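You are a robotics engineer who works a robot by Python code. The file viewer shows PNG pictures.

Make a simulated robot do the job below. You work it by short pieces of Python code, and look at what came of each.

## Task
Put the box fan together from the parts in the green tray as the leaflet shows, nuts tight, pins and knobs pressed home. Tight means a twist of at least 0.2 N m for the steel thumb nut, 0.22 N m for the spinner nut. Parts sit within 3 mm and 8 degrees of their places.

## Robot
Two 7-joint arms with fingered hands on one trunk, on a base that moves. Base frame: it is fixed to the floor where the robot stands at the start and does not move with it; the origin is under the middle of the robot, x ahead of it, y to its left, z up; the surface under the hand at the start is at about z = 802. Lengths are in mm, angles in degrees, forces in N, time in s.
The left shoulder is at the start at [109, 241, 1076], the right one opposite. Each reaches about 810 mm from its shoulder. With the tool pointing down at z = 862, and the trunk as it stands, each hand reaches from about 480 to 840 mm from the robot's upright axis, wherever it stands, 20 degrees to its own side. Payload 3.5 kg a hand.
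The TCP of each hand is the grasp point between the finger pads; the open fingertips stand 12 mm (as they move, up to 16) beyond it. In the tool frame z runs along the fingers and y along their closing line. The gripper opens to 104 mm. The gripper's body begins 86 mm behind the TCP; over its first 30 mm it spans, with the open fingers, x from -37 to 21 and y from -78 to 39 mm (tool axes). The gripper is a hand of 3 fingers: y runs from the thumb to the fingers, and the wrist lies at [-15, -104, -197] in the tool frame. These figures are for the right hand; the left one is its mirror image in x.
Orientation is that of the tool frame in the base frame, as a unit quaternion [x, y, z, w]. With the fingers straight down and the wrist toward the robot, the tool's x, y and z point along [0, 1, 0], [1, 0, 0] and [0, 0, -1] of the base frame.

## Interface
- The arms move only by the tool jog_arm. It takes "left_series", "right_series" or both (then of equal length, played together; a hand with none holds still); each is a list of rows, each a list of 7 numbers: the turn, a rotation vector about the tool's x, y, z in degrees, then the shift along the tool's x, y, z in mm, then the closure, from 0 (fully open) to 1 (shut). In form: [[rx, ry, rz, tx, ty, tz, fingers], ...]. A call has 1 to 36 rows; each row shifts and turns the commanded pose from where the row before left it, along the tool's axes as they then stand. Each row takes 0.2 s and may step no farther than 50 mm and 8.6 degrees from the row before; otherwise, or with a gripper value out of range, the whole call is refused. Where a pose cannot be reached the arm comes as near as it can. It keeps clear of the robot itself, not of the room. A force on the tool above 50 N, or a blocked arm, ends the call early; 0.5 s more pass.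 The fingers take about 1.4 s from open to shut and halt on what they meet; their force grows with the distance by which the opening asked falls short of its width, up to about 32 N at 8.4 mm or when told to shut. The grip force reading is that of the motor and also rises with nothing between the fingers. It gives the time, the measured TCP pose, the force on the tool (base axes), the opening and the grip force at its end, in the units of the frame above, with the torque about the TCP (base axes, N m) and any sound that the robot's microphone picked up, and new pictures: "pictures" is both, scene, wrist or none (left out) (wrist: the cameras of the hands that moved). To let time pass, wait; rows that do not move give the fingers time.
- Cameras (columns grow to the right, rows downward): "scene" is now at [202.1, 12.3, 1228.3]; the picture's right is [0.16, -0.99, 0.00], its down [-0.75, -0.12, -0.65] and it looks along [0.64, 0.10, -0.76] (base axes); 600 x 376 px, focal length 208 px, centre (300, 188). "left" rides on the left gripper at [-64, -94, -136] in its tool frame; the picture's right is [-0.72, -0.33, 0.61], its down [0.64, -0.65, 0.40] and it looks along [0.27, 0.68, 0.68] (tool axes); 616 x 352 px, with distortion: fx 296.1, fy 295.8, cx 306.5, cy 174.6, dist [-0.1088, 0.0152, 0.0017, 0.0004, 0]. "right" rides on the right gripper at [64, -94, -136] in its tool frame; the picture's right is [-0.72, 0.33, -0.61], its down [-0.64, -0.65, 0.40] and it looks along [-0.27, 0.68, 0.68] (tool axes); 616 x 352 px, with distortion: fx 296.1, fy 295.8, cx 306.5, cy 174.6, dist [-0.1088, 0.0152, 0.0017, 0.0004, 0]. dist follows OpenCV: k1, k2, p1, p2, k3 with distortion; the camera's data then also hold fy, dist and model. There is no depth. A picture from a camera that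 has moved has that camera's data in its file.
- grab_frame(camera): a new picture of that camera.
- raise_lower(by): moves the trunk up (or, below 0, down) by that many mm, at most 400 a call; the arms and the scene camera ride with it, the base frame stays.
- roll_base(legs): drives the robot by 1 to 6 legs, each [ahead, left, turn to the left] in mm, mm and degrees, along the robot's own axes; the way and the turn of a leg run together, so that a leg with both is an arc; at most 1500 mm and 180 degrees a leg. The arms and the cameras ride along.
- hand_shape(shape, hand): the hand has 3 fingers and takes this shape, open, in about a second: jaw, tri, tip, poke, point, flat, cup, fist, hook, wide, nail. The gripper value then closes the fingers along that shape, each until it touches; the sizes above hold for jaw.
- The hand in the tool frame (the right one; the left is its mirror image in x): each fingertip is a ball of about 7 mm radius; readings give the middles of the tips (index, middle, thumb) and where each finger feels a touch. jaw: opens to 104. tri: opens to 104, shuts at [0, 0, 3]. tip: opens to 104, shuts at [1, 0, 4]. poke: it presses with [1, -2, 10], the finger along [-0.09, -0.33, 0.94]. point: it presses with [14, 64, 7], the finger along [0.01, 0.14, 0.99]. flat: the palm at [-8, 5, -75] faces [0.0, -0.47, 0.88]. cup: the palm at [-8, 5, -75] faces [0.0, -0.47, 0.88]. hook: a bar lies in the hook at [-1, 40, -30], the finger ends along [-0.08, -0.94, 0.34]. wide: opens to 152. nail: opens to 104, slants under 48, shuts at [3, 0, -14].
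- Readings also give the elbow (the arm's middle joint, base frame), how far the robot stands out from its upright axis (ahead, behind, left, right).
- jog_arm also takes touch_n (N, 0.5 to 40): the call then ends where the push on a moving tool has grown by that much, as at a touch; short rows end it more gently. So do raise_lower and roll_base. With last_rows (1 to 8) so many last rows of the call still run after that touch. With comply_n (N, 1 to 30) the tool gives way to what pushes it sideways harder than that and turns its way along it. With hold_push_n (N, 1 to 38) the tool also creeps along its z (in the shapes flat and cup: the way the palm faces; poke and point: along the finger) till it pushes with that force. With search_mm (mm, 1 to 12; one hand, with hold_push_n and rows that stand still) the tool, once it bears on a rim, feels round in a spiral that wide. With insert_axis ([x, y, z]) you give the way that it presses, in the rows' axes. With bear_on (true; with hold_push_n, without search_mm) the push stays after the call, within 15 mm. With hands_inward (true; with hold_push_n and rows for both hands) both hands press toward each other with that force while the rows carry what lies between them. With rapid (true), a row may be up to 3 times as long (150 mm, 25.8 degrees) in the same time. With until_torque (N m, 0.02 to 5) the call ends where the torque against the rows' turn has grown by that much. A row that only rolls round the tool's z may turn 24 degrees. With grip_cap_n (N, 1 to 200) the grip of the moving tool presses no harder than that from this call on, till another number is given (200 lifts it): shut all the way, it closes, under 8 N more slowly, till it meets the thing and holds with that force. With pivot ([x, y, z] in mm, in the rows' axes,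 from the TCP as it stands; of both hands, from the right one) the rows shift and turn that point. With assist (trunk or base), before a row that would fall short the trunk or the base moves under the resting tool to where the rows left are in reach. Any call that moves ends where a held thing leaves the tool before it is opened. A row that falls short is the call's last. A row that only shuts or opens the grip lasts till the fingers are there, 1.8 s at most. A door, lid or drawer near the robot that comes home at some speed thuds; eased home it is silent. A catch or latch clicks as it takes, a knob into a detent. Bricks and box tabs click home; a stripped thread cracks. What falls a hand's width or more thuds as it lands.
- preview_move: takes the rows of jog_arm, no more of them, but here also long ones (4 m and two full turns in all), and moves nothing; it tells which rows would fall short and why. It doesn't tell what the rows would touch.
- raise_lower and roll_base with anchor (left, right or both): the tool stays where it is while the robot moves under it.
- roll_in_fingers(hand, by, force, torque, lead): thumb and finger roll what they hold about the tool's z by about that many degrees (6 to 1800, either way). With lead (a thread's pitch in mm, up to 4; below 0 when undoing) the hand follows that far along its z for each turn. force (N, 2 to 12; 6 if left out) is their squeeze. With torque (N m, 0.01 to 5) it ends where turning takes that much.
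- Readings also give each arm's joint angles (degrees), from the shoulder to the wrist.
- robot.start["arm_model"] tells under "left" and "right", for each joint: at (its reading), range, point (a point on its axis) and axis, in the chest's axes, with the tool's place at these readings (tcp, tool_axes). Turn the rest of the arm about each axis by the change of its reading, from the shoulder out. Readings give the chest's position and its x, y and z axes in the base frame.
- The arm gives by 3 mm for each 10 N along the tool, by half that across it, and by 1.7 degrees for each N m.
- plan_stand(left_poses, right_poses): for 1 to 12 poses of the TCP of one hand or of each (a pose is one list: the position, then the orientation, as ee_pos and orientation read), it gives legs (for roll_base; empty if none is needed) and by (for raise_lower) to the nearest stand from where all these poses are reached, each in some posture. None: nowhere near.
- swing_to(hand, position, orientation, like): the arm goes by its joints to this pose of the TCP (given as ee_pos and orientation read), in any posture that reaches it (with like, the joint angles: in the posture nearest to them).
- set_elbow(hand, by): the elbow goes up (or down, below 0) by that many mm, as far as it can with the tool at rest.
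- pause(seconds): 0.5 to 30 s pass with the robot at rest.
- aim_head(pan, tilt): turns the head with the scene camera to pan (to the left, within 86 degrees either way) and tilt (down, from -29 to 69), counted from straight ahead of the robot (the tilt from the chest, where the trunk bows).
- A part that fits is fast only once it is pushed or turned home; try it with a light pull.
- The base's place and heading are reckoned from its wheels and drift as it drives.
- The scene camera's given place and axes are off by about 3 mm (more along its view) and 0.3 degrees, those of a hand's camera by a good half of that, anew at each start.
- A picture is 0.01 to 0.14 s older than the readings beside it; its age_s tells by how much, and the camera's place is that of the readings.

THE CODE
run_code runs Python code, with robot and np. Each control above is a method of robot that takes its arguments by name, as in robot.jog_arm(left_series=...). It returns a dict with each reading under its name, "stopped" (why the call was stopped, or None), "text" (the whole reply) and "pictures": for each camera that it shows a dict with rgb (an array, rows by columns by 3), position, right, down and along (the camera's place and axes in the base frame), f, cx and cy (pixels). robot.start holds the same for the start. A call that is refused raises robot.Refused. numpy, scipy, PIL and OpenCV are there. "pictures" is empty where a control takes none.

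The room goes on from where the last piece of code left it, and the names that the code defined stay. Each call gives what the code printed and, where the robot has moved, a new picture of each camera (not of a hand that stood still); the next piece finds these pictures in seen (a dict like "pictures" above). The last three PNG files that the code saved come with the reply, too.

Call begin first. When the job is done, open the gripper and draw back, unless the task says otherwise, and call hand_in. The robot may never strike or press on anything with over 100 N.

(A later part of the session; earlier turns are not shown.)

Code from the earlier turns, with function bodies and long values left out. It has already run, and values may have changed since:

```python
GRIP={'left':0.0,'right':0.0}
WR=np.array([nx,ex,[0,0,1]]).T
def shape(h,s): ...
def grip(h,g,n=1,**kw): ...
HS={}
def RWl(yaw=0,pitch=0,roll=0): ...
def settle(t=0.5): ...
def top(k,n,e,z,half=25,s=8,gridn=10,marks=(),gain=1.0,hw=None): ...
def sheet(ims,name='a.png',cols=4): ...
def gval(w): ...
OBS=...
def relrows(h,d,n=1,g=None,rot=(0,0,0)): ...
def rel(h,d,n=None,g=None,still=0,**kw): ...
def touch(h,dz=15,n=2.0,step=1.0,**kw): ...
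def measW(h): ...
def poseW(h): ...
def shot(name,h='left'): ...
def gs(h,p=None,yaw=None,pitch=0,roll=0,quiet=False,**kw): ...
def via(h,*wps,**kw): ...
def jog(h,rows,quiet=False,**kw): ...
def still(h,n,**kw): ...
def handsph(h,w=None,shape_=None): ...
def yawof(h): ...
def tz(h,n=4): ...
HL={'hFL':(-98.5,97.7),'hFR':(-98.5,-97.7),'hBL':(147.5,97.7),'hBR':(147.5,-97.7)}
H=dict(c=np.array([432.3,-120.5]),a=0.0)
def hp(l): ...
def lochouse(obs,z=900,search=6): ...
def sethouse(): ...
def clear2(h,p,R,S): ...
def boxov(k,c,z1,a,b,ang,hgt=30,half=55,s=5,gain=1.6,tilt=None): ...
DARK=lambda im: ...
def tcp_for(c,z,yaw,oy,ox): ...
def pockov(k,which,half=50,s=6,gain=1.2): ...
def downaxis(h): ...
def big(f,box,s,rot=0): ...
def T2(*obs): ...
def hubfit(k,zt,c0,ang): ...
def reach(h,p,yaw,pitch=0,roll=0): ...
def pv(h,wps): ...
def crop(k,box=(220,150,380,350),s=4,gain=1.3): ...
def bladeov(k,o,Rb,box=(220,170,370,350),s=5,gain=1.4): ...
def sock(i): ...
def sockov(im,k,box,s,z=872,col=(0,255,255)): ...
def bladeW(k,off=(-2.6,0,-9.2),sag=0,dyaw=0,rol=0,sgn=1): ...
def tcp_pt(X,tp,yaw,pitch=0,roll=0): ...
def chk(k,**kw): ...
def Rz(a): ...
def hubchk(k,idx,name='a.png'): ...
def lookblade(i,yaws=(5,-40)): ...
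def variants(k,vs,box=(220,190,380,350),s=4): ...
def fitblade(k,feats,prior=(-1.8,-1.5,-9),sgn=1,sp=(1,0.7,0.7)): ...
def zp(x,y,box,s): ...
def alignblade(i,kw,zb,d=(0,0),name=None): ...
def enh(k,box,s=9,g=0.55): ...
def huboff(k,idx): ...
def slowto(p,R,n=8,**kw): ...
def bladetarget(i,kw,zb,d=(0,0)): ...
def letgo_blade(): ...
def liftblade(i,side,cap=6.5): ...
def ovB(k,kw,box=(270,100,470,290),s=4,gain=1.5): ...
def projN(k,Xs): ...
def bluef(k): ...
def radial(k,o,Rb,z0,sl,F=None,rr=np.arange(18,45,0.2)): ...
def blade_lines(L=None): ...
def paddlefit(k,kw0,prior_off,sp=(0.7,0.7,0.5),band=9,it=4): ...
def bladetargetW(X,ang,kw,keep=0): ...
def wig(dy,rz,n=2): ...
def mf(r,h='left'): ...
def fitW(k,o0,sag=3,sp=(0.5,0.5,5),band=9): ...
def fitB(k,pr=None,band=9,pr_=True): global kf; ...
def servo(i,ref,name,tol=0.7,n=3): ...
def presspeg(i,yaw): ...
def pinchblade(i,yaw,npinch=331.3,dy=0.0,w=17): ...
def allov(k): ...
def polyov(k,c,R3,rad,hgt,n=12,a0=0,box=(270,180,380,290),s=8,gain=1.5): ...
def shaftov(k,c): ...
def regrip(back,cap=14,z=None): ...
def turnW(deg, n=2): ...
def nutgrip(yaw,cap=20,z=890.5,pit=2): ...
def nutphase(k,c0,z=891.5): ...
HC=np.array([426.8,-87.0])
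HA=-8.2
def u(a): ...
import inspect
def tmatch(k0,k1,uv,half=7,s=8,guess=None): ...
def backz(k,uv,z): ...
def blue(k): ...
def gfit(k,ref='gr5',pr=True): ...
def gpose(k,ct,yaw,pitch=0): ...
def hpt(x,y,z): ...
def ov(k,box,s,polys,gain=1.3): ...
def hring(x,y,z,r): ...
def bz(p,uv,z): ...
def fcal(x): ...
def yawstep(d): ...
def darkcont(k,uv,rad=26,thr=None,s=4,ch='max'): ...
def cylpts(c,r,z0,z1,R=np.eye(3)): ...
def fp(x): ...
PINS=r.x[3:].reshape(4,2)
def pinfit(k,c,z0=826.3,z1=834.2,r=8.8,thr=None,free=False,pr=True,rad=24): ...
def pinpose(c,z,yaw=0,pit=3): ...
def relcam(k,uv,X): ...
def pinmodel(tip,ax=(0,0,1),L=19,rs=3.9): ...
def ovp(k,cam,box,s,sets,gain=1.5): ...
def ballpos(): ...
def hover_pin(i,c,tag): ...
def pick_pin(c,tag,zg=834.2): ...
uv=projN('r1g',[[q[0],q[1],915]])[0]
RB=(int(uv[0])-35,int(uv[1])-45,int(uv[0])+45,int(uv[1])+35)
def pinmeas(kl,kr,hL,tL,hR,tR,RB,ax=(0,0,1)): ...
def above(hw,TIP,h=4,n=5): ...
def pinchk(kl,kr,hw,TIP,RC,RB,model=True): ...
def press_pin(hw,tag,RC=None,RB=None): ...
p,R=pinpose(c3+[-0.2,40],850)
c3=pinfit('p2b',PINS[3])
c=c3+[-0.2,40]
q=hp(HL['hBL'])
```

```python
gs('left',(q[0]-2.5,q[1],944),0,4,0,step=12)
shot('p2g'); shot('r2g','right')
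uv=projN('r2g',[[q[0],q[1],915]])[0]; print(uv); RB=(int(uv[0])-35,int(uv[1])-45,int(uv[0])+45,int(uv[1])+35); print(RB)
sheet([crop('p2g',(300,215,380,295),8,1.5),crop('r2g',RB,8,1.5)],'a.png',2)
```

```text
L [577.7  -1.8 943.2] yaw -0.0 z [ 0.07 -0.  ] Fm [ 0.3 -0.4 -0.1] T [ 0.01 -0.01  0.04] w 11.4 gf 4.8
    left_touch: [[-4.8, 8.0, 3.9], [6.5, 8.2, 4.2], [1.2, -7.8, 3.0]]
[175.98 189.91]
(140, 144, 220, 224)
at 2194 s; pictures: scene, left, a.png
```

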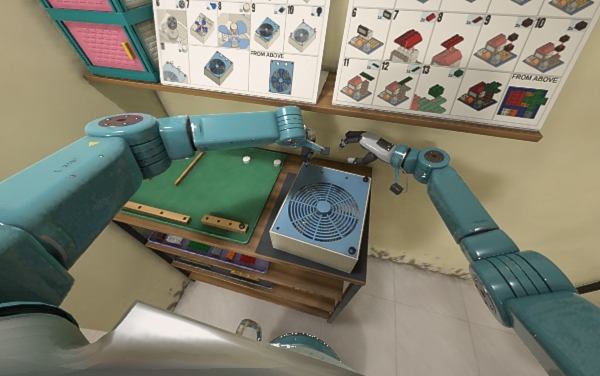

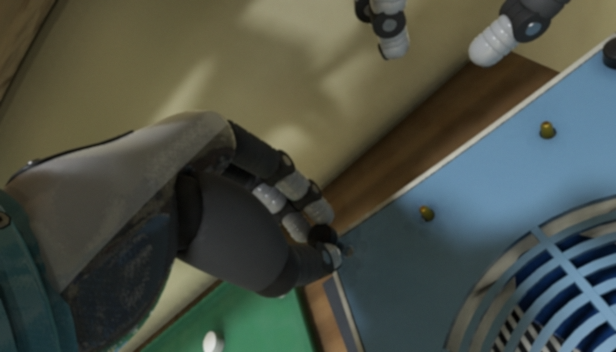

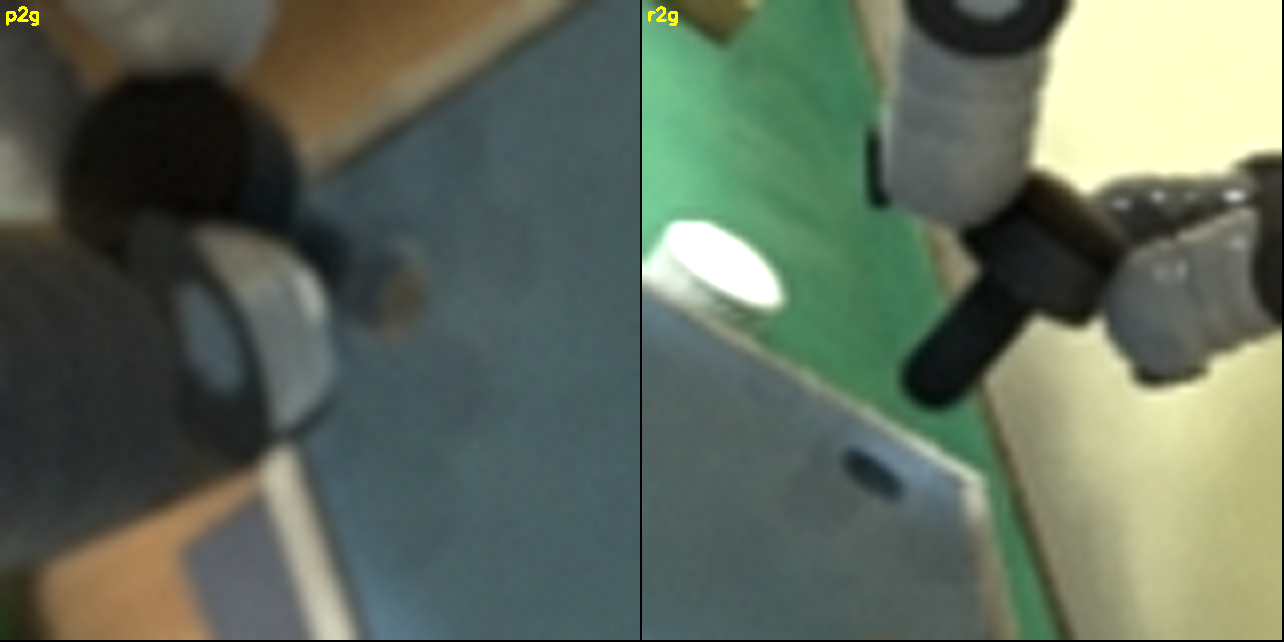

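```python
hw,RC,TIP=pinmeas('p2g','r2g',(347.8,250.9),(339.3,246.8),(168.4,202.8),(174.9,192.7),RB)
```

```text
hole [581.84  -0.01 903.  ] [149.75  98.61] tip-hole [-1.22 -0.23 11.27] [0.4, 0.4] tool [ 1.82  1.61 28.26]
at 2194 s; pictures: a.png
```

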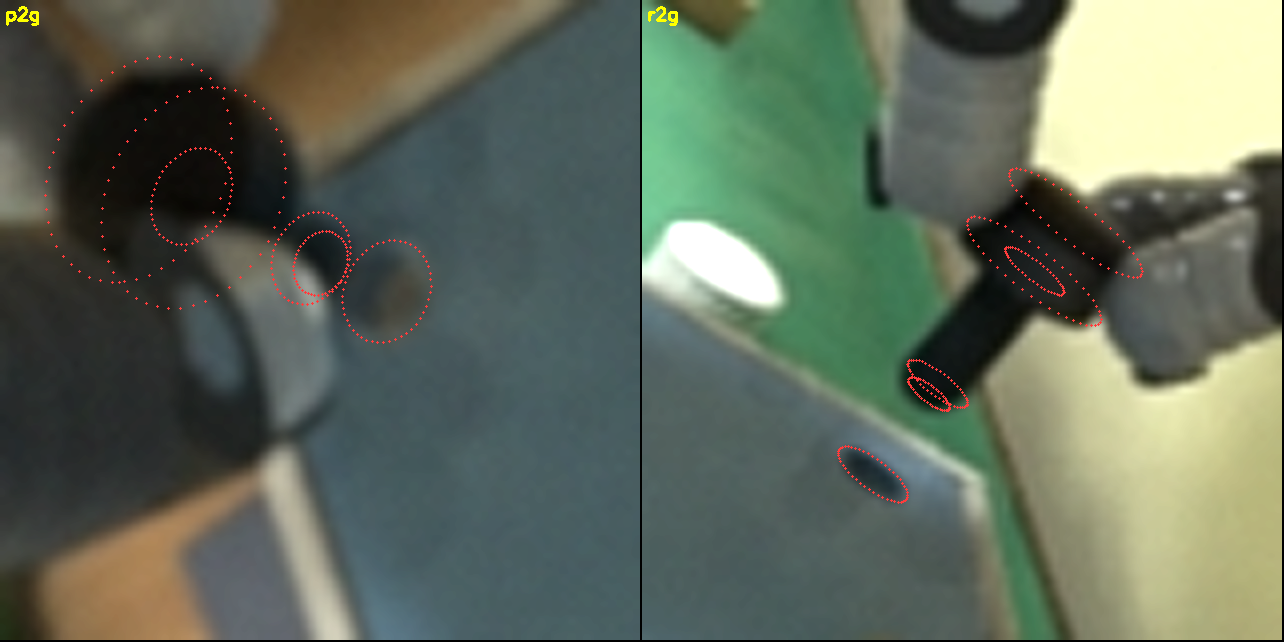

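```python
TIP=TIP+[0,-0.3,0]
R1=RWl(0,2,-1.2); p1=hw+[0,0,4]-R1@TIP; print(p1,clear2('left',p1,R1,handsph('left',None))['shelf'])
slowto(p1,R1,5); pinchk('p2h','r2h',hw,TIP,RC,RB)
```

```text
[579.54  -1.24 935.23] 12.291803891166659
L [579.7  -1.4 935.8] yaw -0.1 z [ 0.04 -0.02] Fm [-0.2  0.1  0.2] T [-0.02 -0.   -0.03] w 11.4 gf 5.0
    left_touch: [[-5.3, 8.6, 4.4], [6.1, 7.8, 4.2], [0.6, -8.3, 3.2]]
tip-hole [0.36 0.01 4.47]
at 2196 s; pictures: scene, left, a.png
```

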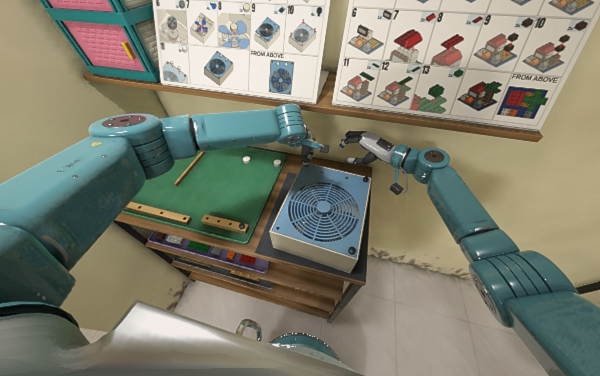

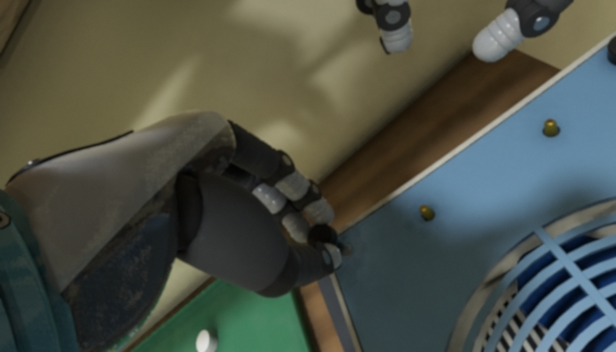

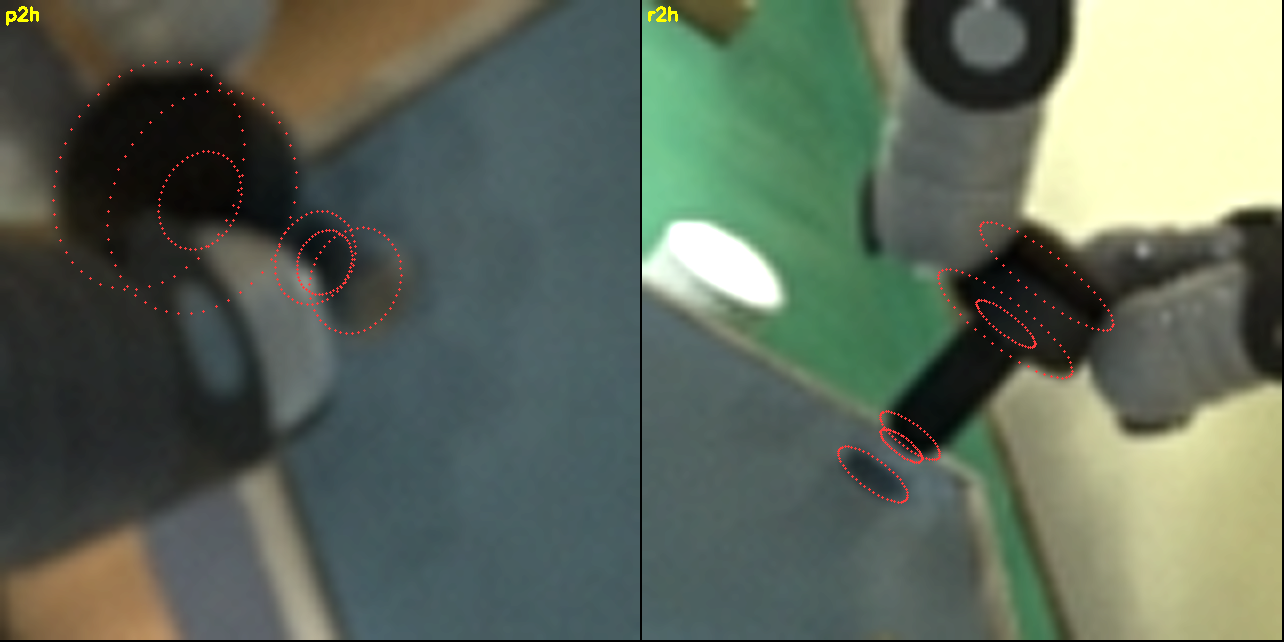

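```python
rel('left',[-0.6,-0.7,0],n=1,still=2,quiet=True)
r=touch('left',16,3.0,0.7); print(tz('left',2))
pinchk('p2i','r2i',hw,TIP,RC,RB,False)
```

```text
L [579.4  -1.7 924.3] yaw 0.1 z [ 0.03 -0.02] F [ 0.3 -0.2  1.2] T [0.02 0.   0.02] w 11.4 gf 4.8 STOP stopped in row 18 (left hand): the force on the tool changed by as much as 
    left_touch: [[-3.8, 8.2, 4.4], [6.2, 8.3, 3.9], [0.8, -8.3, 3.5]]
[-0.   -0.   -0.01  0.05  0.36  0.95]
tip-hole [-0.42 -0.32 -6.8 ]
at 2201 s; pictures: scene, left, a.png
```

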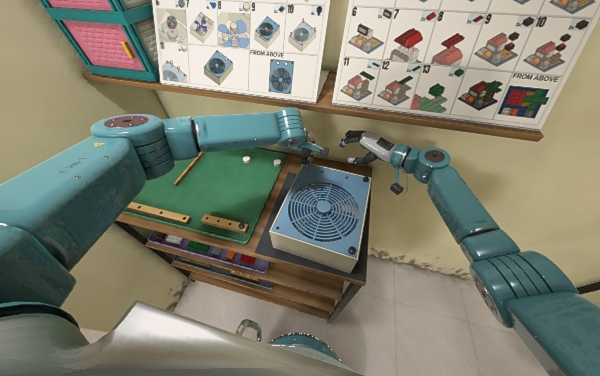

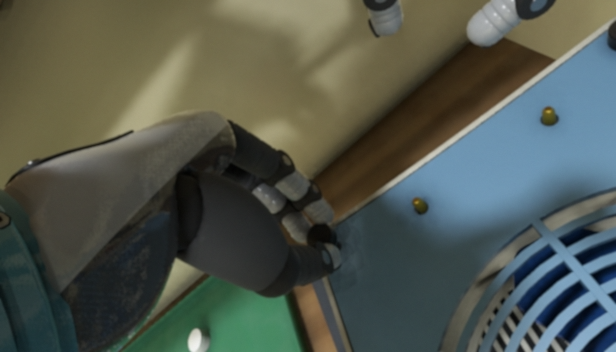

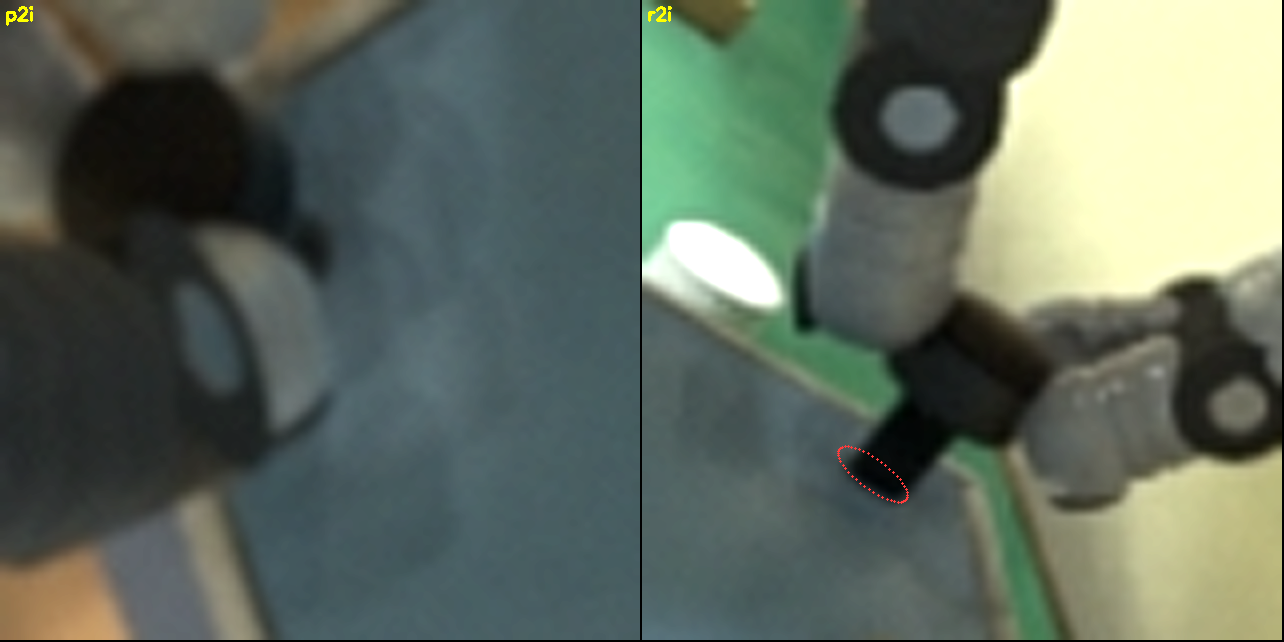

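```python
for i in range(2):
    r=still('left',10,hold_push_n=6,grip_cap_n=6); P,R=poseW('left'); print(P+R@TIP-hw)
def press_pin(hw,tag,RC=None,RB=None,pit=0,zup=942):
    rel('left',[0,0,1.2],n=1,still=1,quiet=True)
    jog('left',[[0,0,0,0,0,0,gval(w)] for w in (16,20,25,30)],quiet=True)
    P,R=poseW('left'); rel('left',[0,0,935-P[2]],n=4,touch_n=4,quiet=True)
    P,R=poseW('left'); gs('left',np.r_[P[:2],zup],yawof('left'),pit,0)
    shape('left','poke'); settle()
    P,R=poseW('left'); off=R@np.array([-3.5,2.5,10.7])
    rel('left',[hw[0]-off[0]-P[0],hw[1]-off[1]-P[1],935-P[2]],n=2,still=2)
    r=touch('left',14,2.5,0.7)
    shot(tag+'k'); shot('r'+tag+'k','right')
    r=touch('left',18,20,0.6)
    P,R=poseW('left'); rel('left',[0,0,zup-P[2]],n=8,still=1)
    shot(tag+'l'); shot('r'+tag+'l','right')
    sheet([ovp('r'+tag+'k',RC,RB,8,[]),ovp('r'+tag+'l',RC,RB,8,[cylpts(hw,8.9,0,7.5)])],'a.png',2)
assert poseW('left')[0][2]<921
press_pin(hw+[-0.5,0,0],'p2',RC,RB,pit=4,zup=944)
```

```text
L [579.9  -2.3 919.8] yaw -0.1 z [ 0.03 -0.02] Fm [ 0.4 -0.1  3.9] T [ 0.02 -0.02  0.  ] w 11.6 gf 5.9
    left_touch: [[-5.7, 8.6, 4.3], [5.6, 7.9, 4.2], [1.5, -7.7, 2.6]]
[  0.28  -0.93 -11.47]
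L [580.1  -2.5 918. ] yaw -0.1 z [ 0.03 -0.02] Fm [-0.3  0.5  5. ] T [ 0.01 -0.04 -0.02] w 11.6 gf 6.4
    left_touch: [[-5.5, 8.4, 4.5], [6.1, 7.7, 4.4], [0.9, -8.1, 3.6]]
[  0.48  -1.16 -13.24]
L [579.3  -1.7 943.6] yaw -0.0 z [ 0.07 -0.01] Fm [ 0.1 -0.1 -0.4] T [0.08 0.06 0.01] w 30.1 gf 0.0
L [578.3   3.5 934.9] yaw -0.2 z [0.07 0.  ] Fm [0.1 0.4 0. ] T [ 0.03 -0.02  0.  ] w 0.0 gf 0.0
L [578.9   3.3 927.8] yaw -0.2 z [0.07 0.  ] F [0.6 0.5 0.7] T [0. 0. 0.] w 0.0 gf 0.1 STOP stopped in row 12 (left hand): the force on the tool changed by as much as 
    left_touch: [[-5.5, 3.9, 10.7], -, -]
L [573.9  -0.3 921.5] yaw -0.4 z [ 0.06 -0.  ] F [-13.5  -0.2   8.6] T [-0.04  0.02 -0.07] w 0.0 gf 0.0 STOP stopped in row 30 (left hand): the force on the tool changed by as much as 
    left_touch: [[-3.0, 3.2, 5.5], -, -]
L [580.1   4.1 940. ] yaw -0.2 z [ 0.07 -0.  ] F [ 0.9  0.2 -0.3] T [-0.02  0.01  0.01] w 0.0 gf 0.0
at 2226 s; pictures: scene, left, a.png
```

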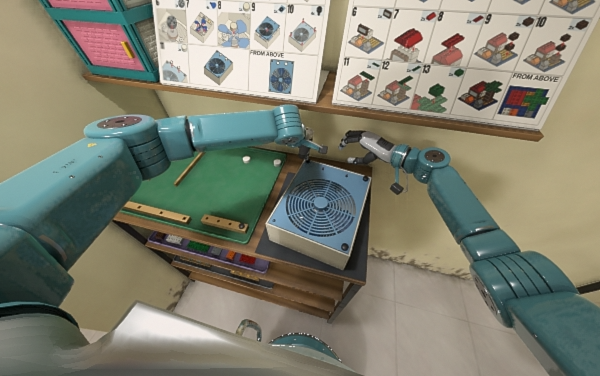

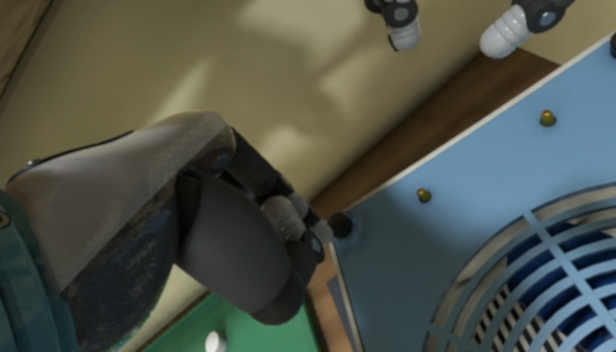

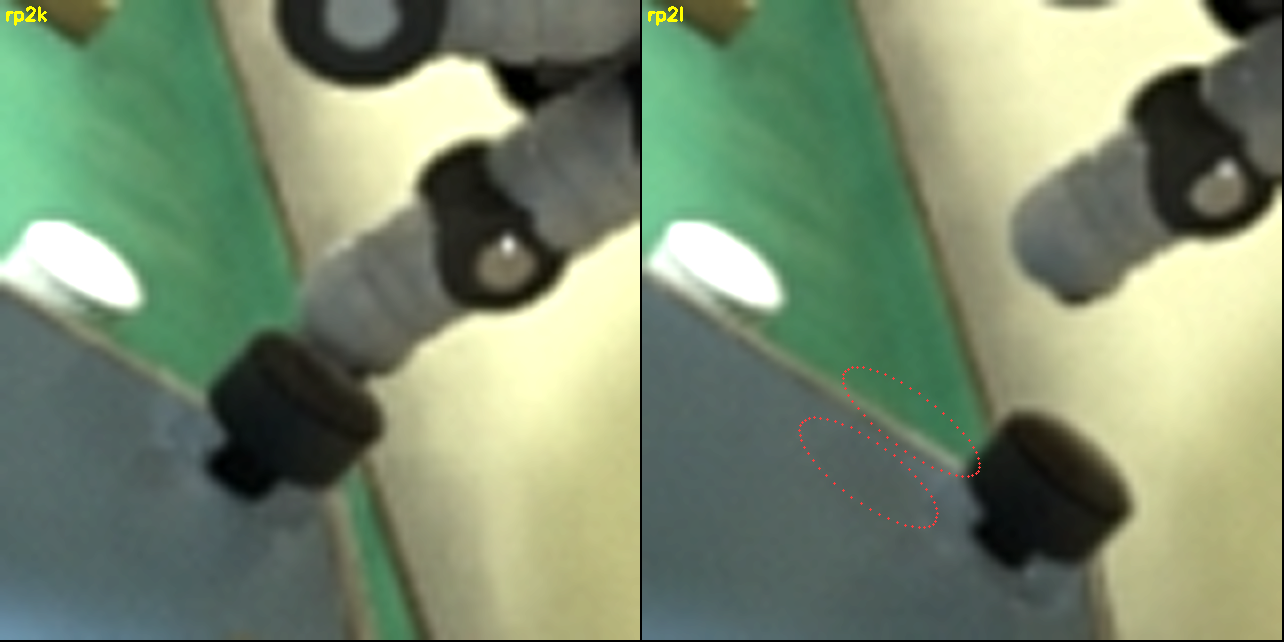

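```python
gs('left',(560,15,965),0,15,0)
shot('h0'); shot('rh0','right')
r=robot.grab_frame(camera='scene'); 
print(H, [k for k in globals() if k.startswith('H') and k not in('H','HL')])
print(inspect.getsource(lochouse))
sheet([crop('h0',(308,0,616,352),3,1.5)],'a.png',1)
```

```text
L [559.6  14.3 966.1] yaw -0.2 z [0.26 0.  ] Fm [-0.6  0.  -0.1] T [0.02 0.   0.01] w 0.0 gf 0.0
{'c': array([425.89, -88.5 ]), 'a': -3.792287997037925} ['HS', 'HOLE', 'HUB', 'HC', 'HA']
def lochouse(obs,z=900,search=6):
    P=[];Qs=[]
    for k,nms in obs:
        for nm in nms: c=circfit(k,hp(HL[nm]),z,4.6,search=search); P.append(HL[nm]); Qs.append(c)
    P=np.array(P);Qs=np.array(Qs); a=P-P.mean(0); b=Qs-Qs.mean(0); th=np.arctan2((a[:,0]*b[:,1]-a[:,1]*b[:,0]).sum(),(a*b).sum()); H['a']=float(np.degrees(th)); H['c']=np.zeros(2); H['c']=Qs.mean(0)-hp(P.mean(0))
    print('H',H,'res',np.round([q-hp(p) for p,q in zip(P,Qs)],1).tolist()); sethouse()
at 2227 s; pictures: scene, left, a.png
```

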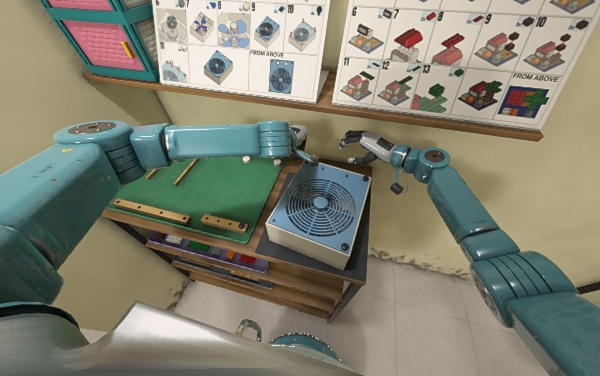

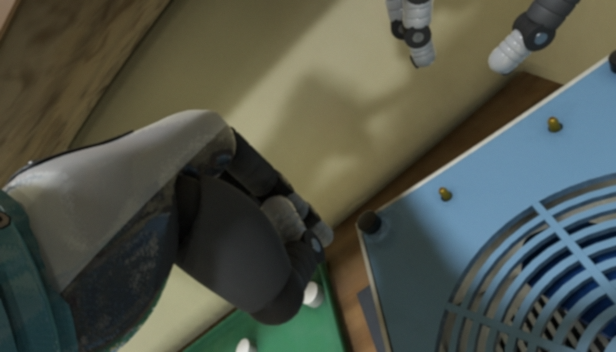

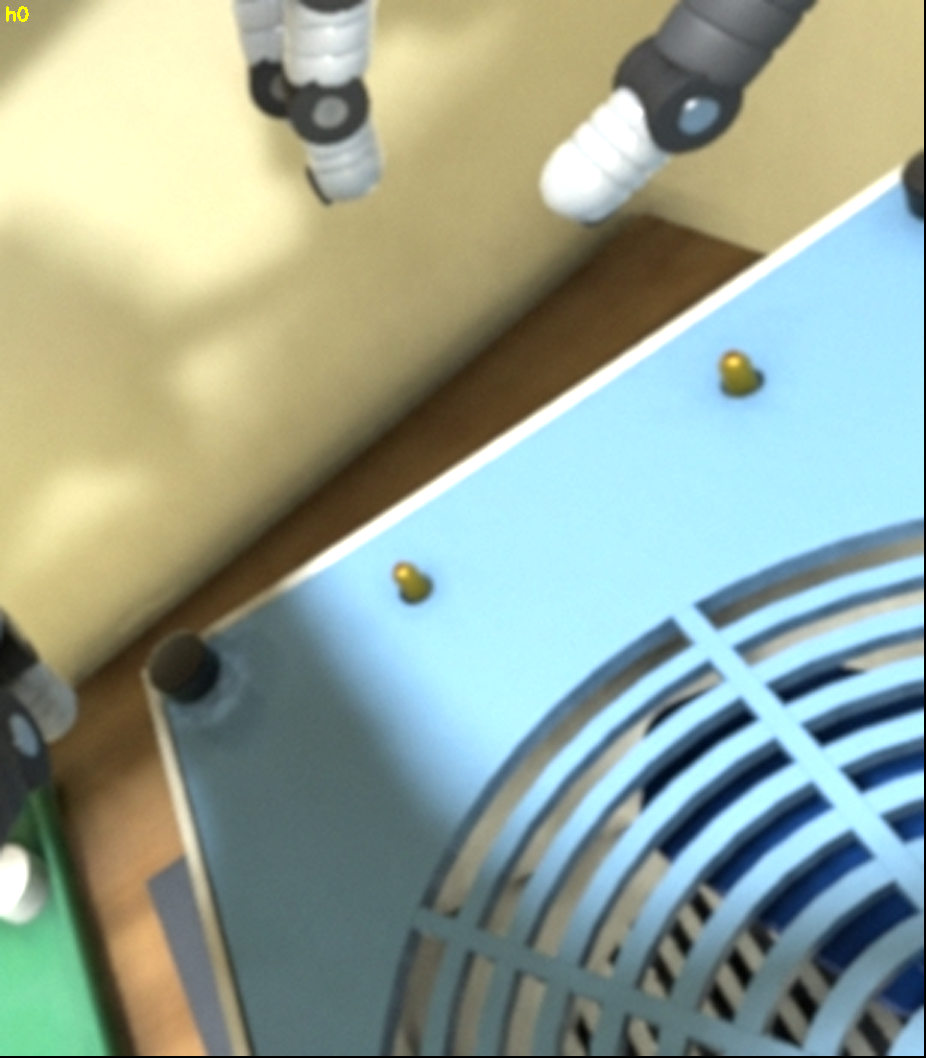

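```python
print(HS if not hasattr(HS,'shape') or HS.size<10 else HS.shape,HC,HA); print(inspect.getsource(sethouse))
Q=np.array([backz('h0',(446,195),903)[:2],backz('h0',(555,126.7),903)[:2],backz('h0',(369.3,222),912)[:2]]); Pl=np.array([(138,39.8),(138,-39.8),(148,97.7)])
def fit2(Pl,Q):
    a=Pl-Pl.mean(0); b=Q-Q.mean(0); th=np.arctan2((a[:,0]*b[:,1]-a[:,1]*b[:,0]).sum(),(a*b).sum()); Rm=np.array([[np.cos(th),-np.sin(th)],[np.sin(th),np.cos(th)]])
    c=Q.mean(0)-Rm@Pl.mean(0); return c,np.degrees(th),Q-(Pl@Rm.T+c)
print(Q,fit2(Pl,Q))
sheet([top('l0',450,-90,902,190,2.2,50),top('l1',450,-90,902,190,2.2,50)],'a.png',2)
```

```text
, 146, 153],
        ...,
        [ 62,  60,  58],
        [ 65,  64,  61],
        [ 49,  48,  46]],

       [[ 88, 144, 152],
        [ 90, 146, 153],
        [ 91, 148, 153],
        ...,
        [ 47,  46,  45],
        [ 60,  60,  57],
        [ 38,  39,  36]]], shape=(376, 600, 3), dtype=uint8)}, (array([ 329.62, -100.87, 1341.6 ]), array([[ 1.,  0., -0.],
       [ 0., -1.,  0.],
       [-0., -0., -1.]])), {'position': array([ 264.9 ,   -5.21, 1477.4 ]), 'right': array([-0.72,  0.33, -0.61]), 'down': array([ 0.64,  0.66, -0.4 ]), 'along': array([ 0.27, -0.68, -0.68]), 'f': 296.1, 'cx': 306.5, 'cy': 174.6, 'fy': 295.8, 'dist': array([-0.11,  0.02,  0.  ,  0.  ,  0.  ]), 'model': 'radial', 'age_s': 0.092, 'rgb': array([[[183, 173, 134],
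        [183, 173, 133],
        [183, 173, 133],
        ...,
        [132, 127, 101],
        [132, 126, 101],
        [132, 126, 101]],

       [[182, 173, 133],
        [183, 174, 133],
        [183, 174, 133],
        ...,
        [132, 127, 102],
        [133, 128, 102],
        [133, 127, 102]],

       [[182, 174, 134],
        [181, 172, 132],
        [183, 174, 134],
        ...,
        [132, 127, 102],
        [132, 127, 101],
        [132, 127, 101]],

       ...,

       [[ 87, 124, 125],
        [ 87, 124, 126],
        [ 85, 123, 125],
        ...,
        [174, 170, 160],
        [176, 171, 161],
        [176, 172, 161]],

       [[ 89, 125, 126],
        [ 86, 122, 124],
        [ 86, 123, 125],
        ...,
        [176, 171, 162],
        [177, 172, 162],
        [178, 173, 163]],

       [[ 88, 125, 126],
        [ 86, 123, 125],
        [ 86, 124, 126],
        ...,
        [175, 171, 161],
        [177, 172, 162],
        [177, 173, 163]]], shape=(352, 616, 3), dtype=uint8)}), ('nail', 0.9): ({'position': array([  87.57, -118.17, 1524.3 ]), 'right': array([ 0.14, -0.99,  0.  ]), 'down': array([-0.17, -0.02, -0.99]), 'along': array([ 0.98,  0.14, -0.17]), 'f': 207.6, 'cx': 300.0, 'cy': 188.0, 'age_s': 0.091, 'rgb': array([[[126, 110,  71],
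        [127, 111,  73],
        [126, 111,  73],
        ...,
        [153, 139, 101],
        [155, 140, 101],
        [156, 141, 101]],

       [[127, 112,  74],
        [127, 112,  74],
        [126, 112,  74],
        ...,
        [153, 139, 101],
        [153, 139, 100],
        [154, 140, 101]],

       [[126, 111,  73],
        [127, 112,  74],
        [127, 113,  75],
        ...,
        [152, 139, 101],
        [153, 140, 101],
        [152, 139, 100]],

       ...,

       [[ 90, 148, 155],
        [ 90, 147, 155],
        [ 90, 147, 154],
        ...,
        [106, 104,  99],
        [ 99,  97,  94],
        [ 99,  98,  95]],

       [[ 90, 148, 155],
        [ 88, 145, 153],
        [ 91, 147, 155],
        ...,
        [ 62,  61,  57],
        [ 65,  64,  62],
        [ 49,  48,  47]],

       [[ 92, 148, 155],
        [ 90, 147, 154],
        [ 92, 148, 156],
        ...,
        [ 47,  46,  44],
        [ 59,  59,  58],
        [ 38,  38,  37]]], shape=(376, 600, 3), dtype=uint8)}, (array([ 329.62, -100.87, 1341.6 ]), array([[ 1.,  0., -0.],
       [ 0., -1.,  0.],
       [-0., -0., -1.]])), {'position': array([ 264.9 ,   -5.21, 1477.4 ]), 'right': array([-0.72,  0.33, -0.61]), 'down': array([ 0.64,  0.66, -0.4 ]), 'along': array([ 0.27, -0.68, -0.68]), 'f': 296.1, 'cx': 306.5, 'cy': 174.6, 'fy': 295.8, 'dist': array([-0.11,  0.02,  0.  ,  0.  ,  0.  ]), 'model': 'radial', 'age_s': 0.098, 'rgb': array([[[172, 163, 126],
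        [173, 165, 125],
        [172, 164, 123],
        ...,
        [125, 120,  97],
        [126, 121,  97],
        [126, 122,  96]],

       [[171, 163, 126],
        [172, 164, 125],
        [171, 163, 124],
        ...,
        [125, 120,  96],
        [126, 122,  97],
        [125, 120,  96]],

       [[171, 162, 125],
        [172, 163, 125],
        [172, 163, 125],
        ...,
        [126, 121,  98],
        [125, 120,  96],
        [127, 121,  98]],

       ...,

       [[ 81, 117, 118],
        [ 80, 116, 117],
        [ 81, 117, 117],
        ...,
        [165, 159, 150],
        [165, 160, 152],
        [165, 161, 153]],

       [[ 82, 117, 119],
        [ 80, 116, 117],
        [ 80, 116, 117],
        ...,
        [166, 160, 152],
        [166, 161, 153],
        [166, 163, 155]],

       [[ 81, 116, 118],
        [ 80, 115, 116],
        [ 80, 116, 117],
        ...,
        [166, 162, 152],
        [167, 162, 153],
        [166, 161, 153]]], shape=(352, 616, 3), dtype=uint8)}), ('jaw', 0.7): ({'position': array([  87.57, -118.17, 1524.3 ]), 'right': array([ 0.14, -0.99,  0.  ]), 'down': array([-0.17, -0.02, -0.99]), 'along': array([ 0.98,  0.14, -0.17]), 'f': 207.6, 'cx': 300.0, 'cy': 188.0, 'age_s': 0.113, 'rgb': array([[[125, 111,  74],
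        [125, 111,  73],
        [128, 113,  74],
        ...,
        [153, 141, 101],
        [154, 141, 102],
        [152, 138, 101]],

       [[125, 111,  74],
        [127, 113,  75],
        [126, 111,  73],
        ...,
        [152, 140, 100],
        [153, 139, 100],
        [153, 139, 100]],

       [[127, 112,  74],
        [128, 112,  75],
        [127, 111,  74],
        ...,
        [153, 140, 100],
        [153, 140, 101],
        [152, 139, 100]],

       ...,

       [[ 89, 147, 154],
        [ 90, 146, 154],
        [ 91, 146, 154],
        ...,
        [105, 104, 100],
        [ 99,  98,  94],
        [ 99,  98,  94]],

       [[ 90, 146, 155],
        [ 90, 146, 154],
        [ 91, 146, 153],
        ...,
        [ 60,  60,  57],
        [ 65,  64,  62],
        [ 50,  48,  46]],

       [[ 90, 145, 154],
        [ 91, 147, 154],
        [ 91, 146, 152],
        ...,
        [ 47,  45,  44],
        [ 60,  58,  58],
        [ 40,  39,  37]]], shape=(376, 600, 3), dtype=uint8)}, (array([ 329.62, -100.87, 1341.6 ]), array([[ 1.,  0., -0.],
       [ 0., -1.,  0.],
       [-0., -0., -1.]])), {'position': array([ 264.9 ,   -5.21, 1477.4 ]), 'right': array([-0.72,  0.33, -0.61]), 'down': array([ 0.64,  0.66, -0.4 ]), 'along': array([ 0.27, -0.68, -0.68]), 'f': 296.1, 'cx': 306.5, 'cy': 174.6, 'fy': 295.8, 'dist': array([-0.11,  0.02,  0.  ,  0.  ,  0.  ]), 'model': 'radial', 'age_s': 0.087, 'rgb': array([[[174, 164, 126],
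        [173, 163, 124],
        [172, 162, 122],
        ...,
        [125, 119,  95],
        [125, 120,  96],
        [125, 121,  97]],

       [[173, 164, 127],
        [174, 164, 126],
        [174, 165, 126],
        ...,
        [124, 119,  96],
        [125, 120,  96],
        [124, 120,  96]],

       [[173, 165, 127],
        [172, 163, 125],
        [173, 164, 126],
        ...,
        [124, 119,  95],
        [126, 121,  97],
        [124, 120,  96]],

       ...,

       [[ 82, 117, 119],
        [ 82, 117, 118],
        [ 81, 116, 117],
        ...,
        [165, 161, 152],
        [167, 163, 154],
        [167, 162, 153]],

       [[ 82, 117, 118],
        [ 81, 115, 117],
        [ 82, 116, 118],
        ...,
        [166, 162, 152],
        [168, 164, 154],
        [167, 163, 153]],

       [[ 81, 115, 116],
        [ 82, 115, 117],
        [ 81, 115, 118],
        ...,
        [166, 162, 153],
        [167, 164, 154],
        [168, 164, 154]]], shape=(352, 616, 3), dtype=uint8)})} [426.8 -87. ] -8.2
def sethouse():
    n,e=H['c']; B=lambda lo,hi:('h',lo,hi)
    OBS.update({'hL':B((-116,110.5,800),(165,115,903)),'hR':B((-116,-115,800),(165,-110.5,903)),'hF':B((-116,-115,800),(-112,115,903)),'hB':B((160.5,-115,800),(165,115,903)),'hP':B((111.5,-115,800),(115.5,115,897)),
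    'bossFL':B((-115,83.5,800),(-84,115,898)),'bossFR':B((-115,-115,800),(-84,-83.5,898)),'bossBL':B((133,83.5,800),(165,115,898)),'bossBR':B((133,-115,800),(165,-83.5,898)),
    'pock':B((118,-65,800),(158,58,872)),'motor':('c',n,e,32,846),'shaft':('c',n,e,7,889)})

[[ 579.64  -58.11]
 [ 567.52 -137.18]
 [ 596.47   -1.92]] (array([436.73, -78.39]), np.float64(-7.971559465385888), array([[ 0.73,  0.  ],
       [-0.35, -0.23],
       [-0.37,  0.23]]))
at 2227 s; pictures: a.png
```

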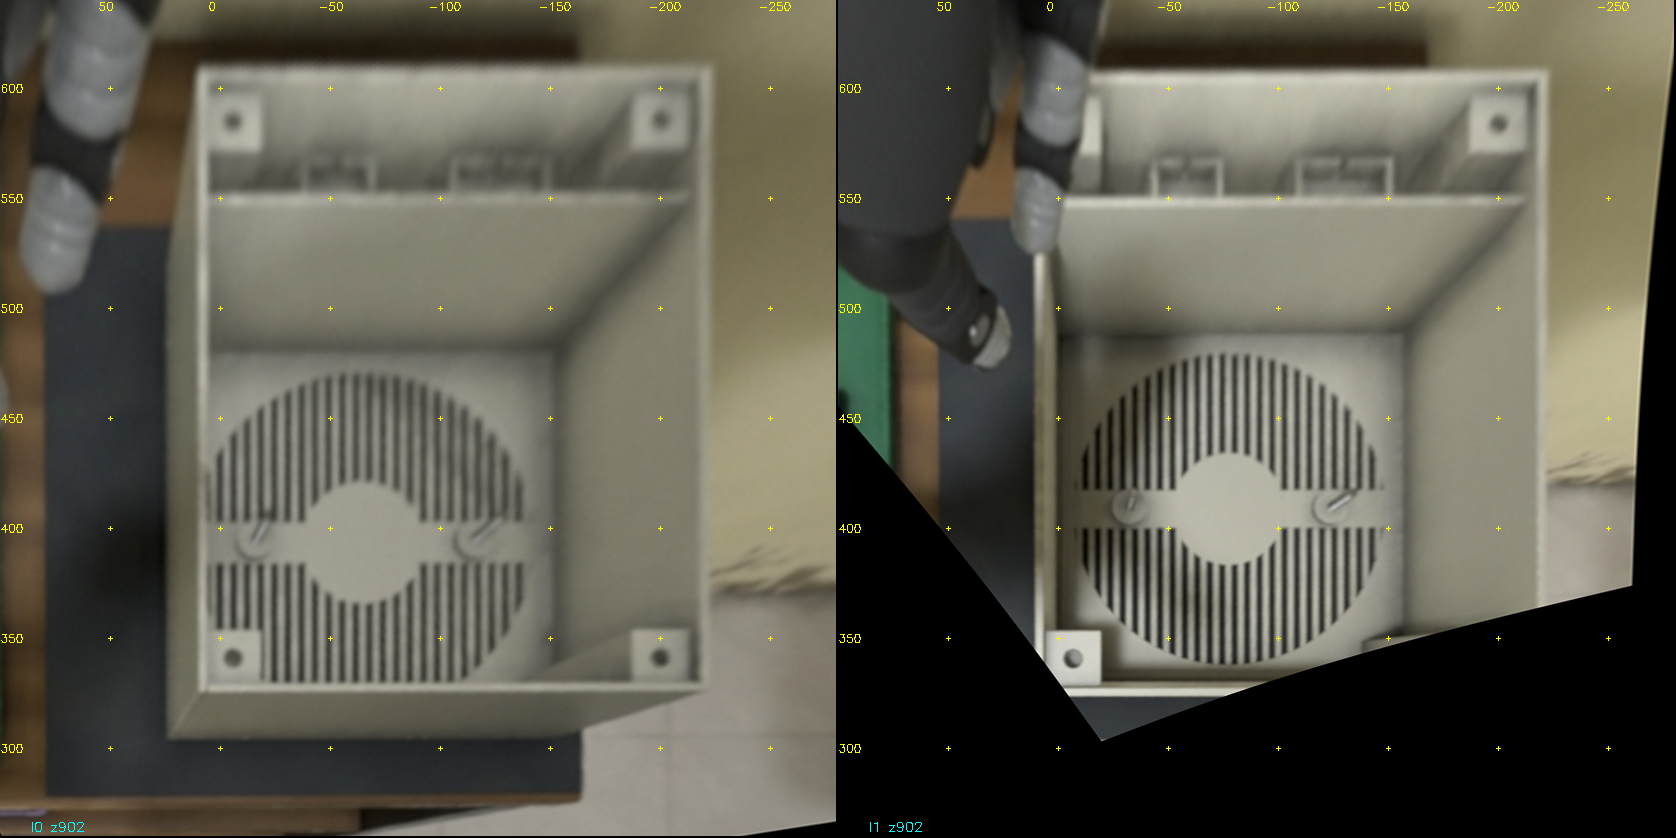

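```python
H['c']=np.array([436.7,-78.4]); H['a']=-8.0
def setobs():
    OBS['gknob']=('c',*hp([-0.4,0.3]),20.5,916)
    for k,nm,zt in (('pFR','hFR',912),('pBR','hBR',912),('pBL','hBL',917)): OBS[k]=('c',*hp(HL[nm]),9,zt)
setobs()
print('mat corner',backz('h0',(357.7,293),803))
shape('left','tip'); grip('left',1,grip_cap_n=18); still('left',3); 
TT=np.mean([robot.pause(seconds=0.5)['left_fingertips'] for i in range(3)],0); print(TT)
q=np.array([596.4,-1.9])
gs('left',(q[0]-12,q[1]-1,942),0,8,0)
shot('q0'); shot('rq0','right')
uv=projN('rq0',[[q[0],q[1],920]])[0]; RB=(int(uv[0])-35,int(uv[1])-45,int(uv[0])+45,int(uv[1])+35); print(RB)
c=pinfit('q0',q,908,915.5,thr=45)
sheet([crop('q0',(300,205,380,285),8,1.8),crop('rq0',RB,8,1.5)],'a.png',2)
```

```text
mat corner [628.66  81.04 803.  ]
L [559.4  14.3 966. ] yaw -0.2 z [0.26 0.  ] Fm [ 0.1  0.1 -0. ] T [ 0.03  0.02 -0.01] w 7.3 gf 0.0
L [559.4  14.3 966. ] yaw -0.2 z [0.26 0.  ] Fm [ 0.   0.1 -0.1] T [-0.01  0.02  0.  ] w 0.0 gf 17.8
[[ -2.8    3.8    3.9 ]
 [  9.27  -2.83 -58.5 ]
 [  2.5   -3.9    1.2 ]]
L [584.2  -3.4 941.6] yaw 0.5 z [ 0.15 -0.01] Fm [-0.1 -0.1  0.4] T [-0.01 -0.02 -0.02] w 0.0 gf 18.3
(160, 150, 240, 230)
pinfit q0 (np.float64(1.82262196376463), array([596.89,  -1.71,  -1.37]), 45)
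at 2238 s; pictures: scene, left, a.png
```

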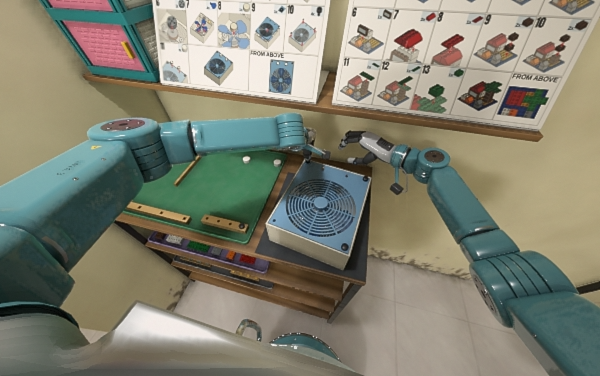

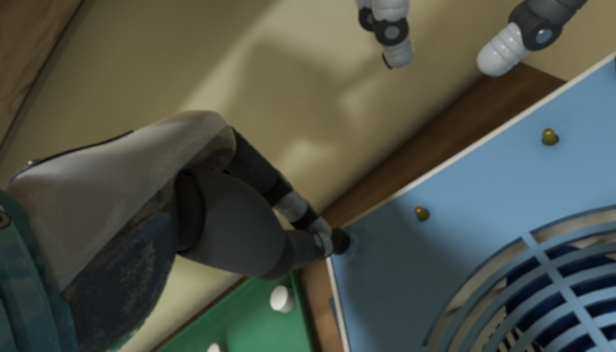

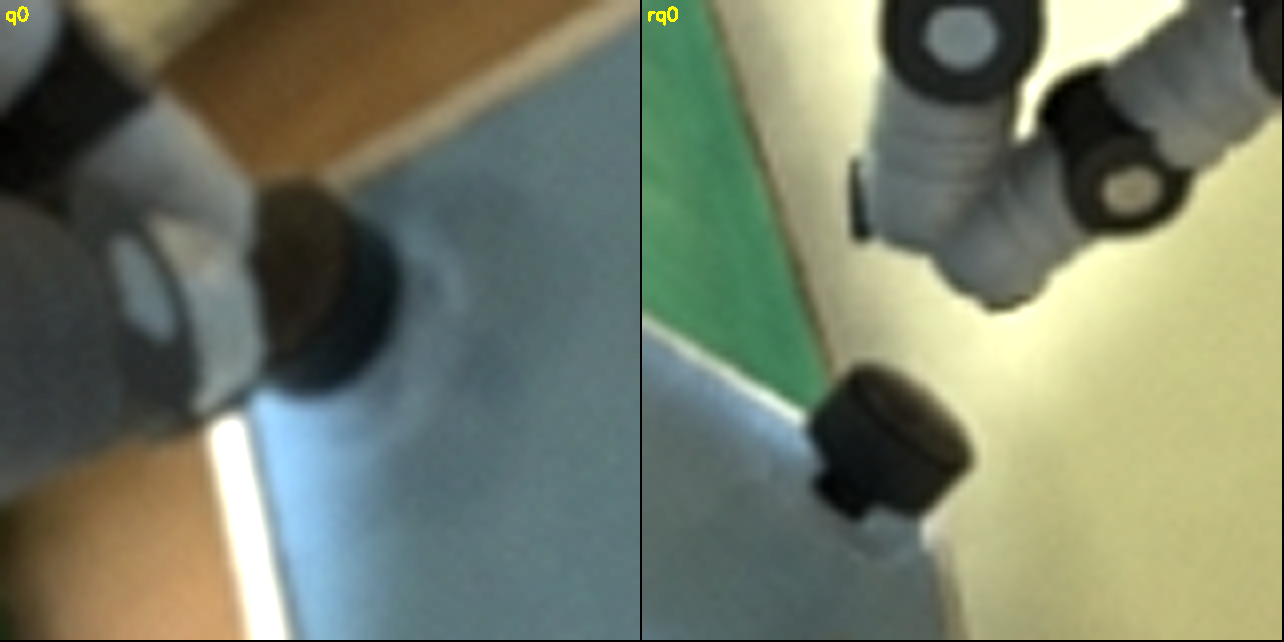

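```python
def steppress(maxF=24,step=1.5,nmax=12,lat=5.0):
    snapped=False
    for i in range(nmax):
        r=jog('left',relrows('left',[0,0,-step],2)+[[0,0,0,0,0,0,GRIP['left']]]*3,quiet=True)
        F=WR.T@np.array(r['left_mean force']); hd=[l for l in r['text'].split('\n') if l.startswith('heard')]
        print(i,measW('left')[0],'F',F,r.get('left_touch'),hd)
        if hd: snapped=True
        if np.hypot(F[0],F[1])>lat: print('side force'); break
        if F[2]>maxF or (snapped and F[2]>14): break
    return snapped
q=np.array([596.6,-1.8]); R1=RWl(0,10,0); p1=np.r_[q,921.5]-R1@np.array([-1.5,2.5,10.5])
gs('left',p1,R=R1,ignore=('pBL',))
r=touch('left',9,2.0,0.6); shot('rq1','right')
sn=steppress(); shot('rq2','right')
sheet([crop('rq1',RB,8,1.5),crop('rq2',RB,8,1.5)],'a.png',2)
```

```text
L [592.5  -0.4 931.2] yaw -0.4 z [0.17 0.  ] Fm [-0.  -0.1  0.3] T [0.01 0.01 0.02] w 0.0 gf 17.8
L [593.2  -0.2 927. ] yaw -0.4 z [0.17 0.  ] F [0.2 0.6 1.6] T [ 0.04 -0.    0.  ] w 0.0 gf 17.8 STOP stopped in row 13 (left hand): the force on the tool changed by as much as 
0 [595.04   0.21 926.9 ] F [-0.84 -0.16  2.34] None []
1 [595.04   0.21 926.8 ] F [-0.48  0.13  3.66] None []
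2 [593.33   0.15 926.1 ] F [-0.45  0.4   6.49] None []
3 [593.59  -0.22 925.9 ] F [-0.31  0.56  8.16] None []
4 [593.88  -0.17 924.9 ] F [-0.35  0.16 10.85] None []
5 [594.19  -0.23 924.7 ] F [-1.02  0.05 12.48] None []
6 [594.41  -0.29 924.5 ] F [-1.14  0.22 14.24] None []
7 [595.23  -1.08 925.7 ] F [-0.25  0.56 15.63] None []
8 [595.42  -0.95 925.6 ] F [-1.06 -0.32 17.1 ] None []
9 [595.26  -1.28 925.4 ] F [-0.7   0.87 18.5 ] None []
10 [596.72   0.46 921.4 ] F [-2.31  0.86 17.66] None ['heard: snap']
at 2254 s; pictures: scene, left, a.png
```

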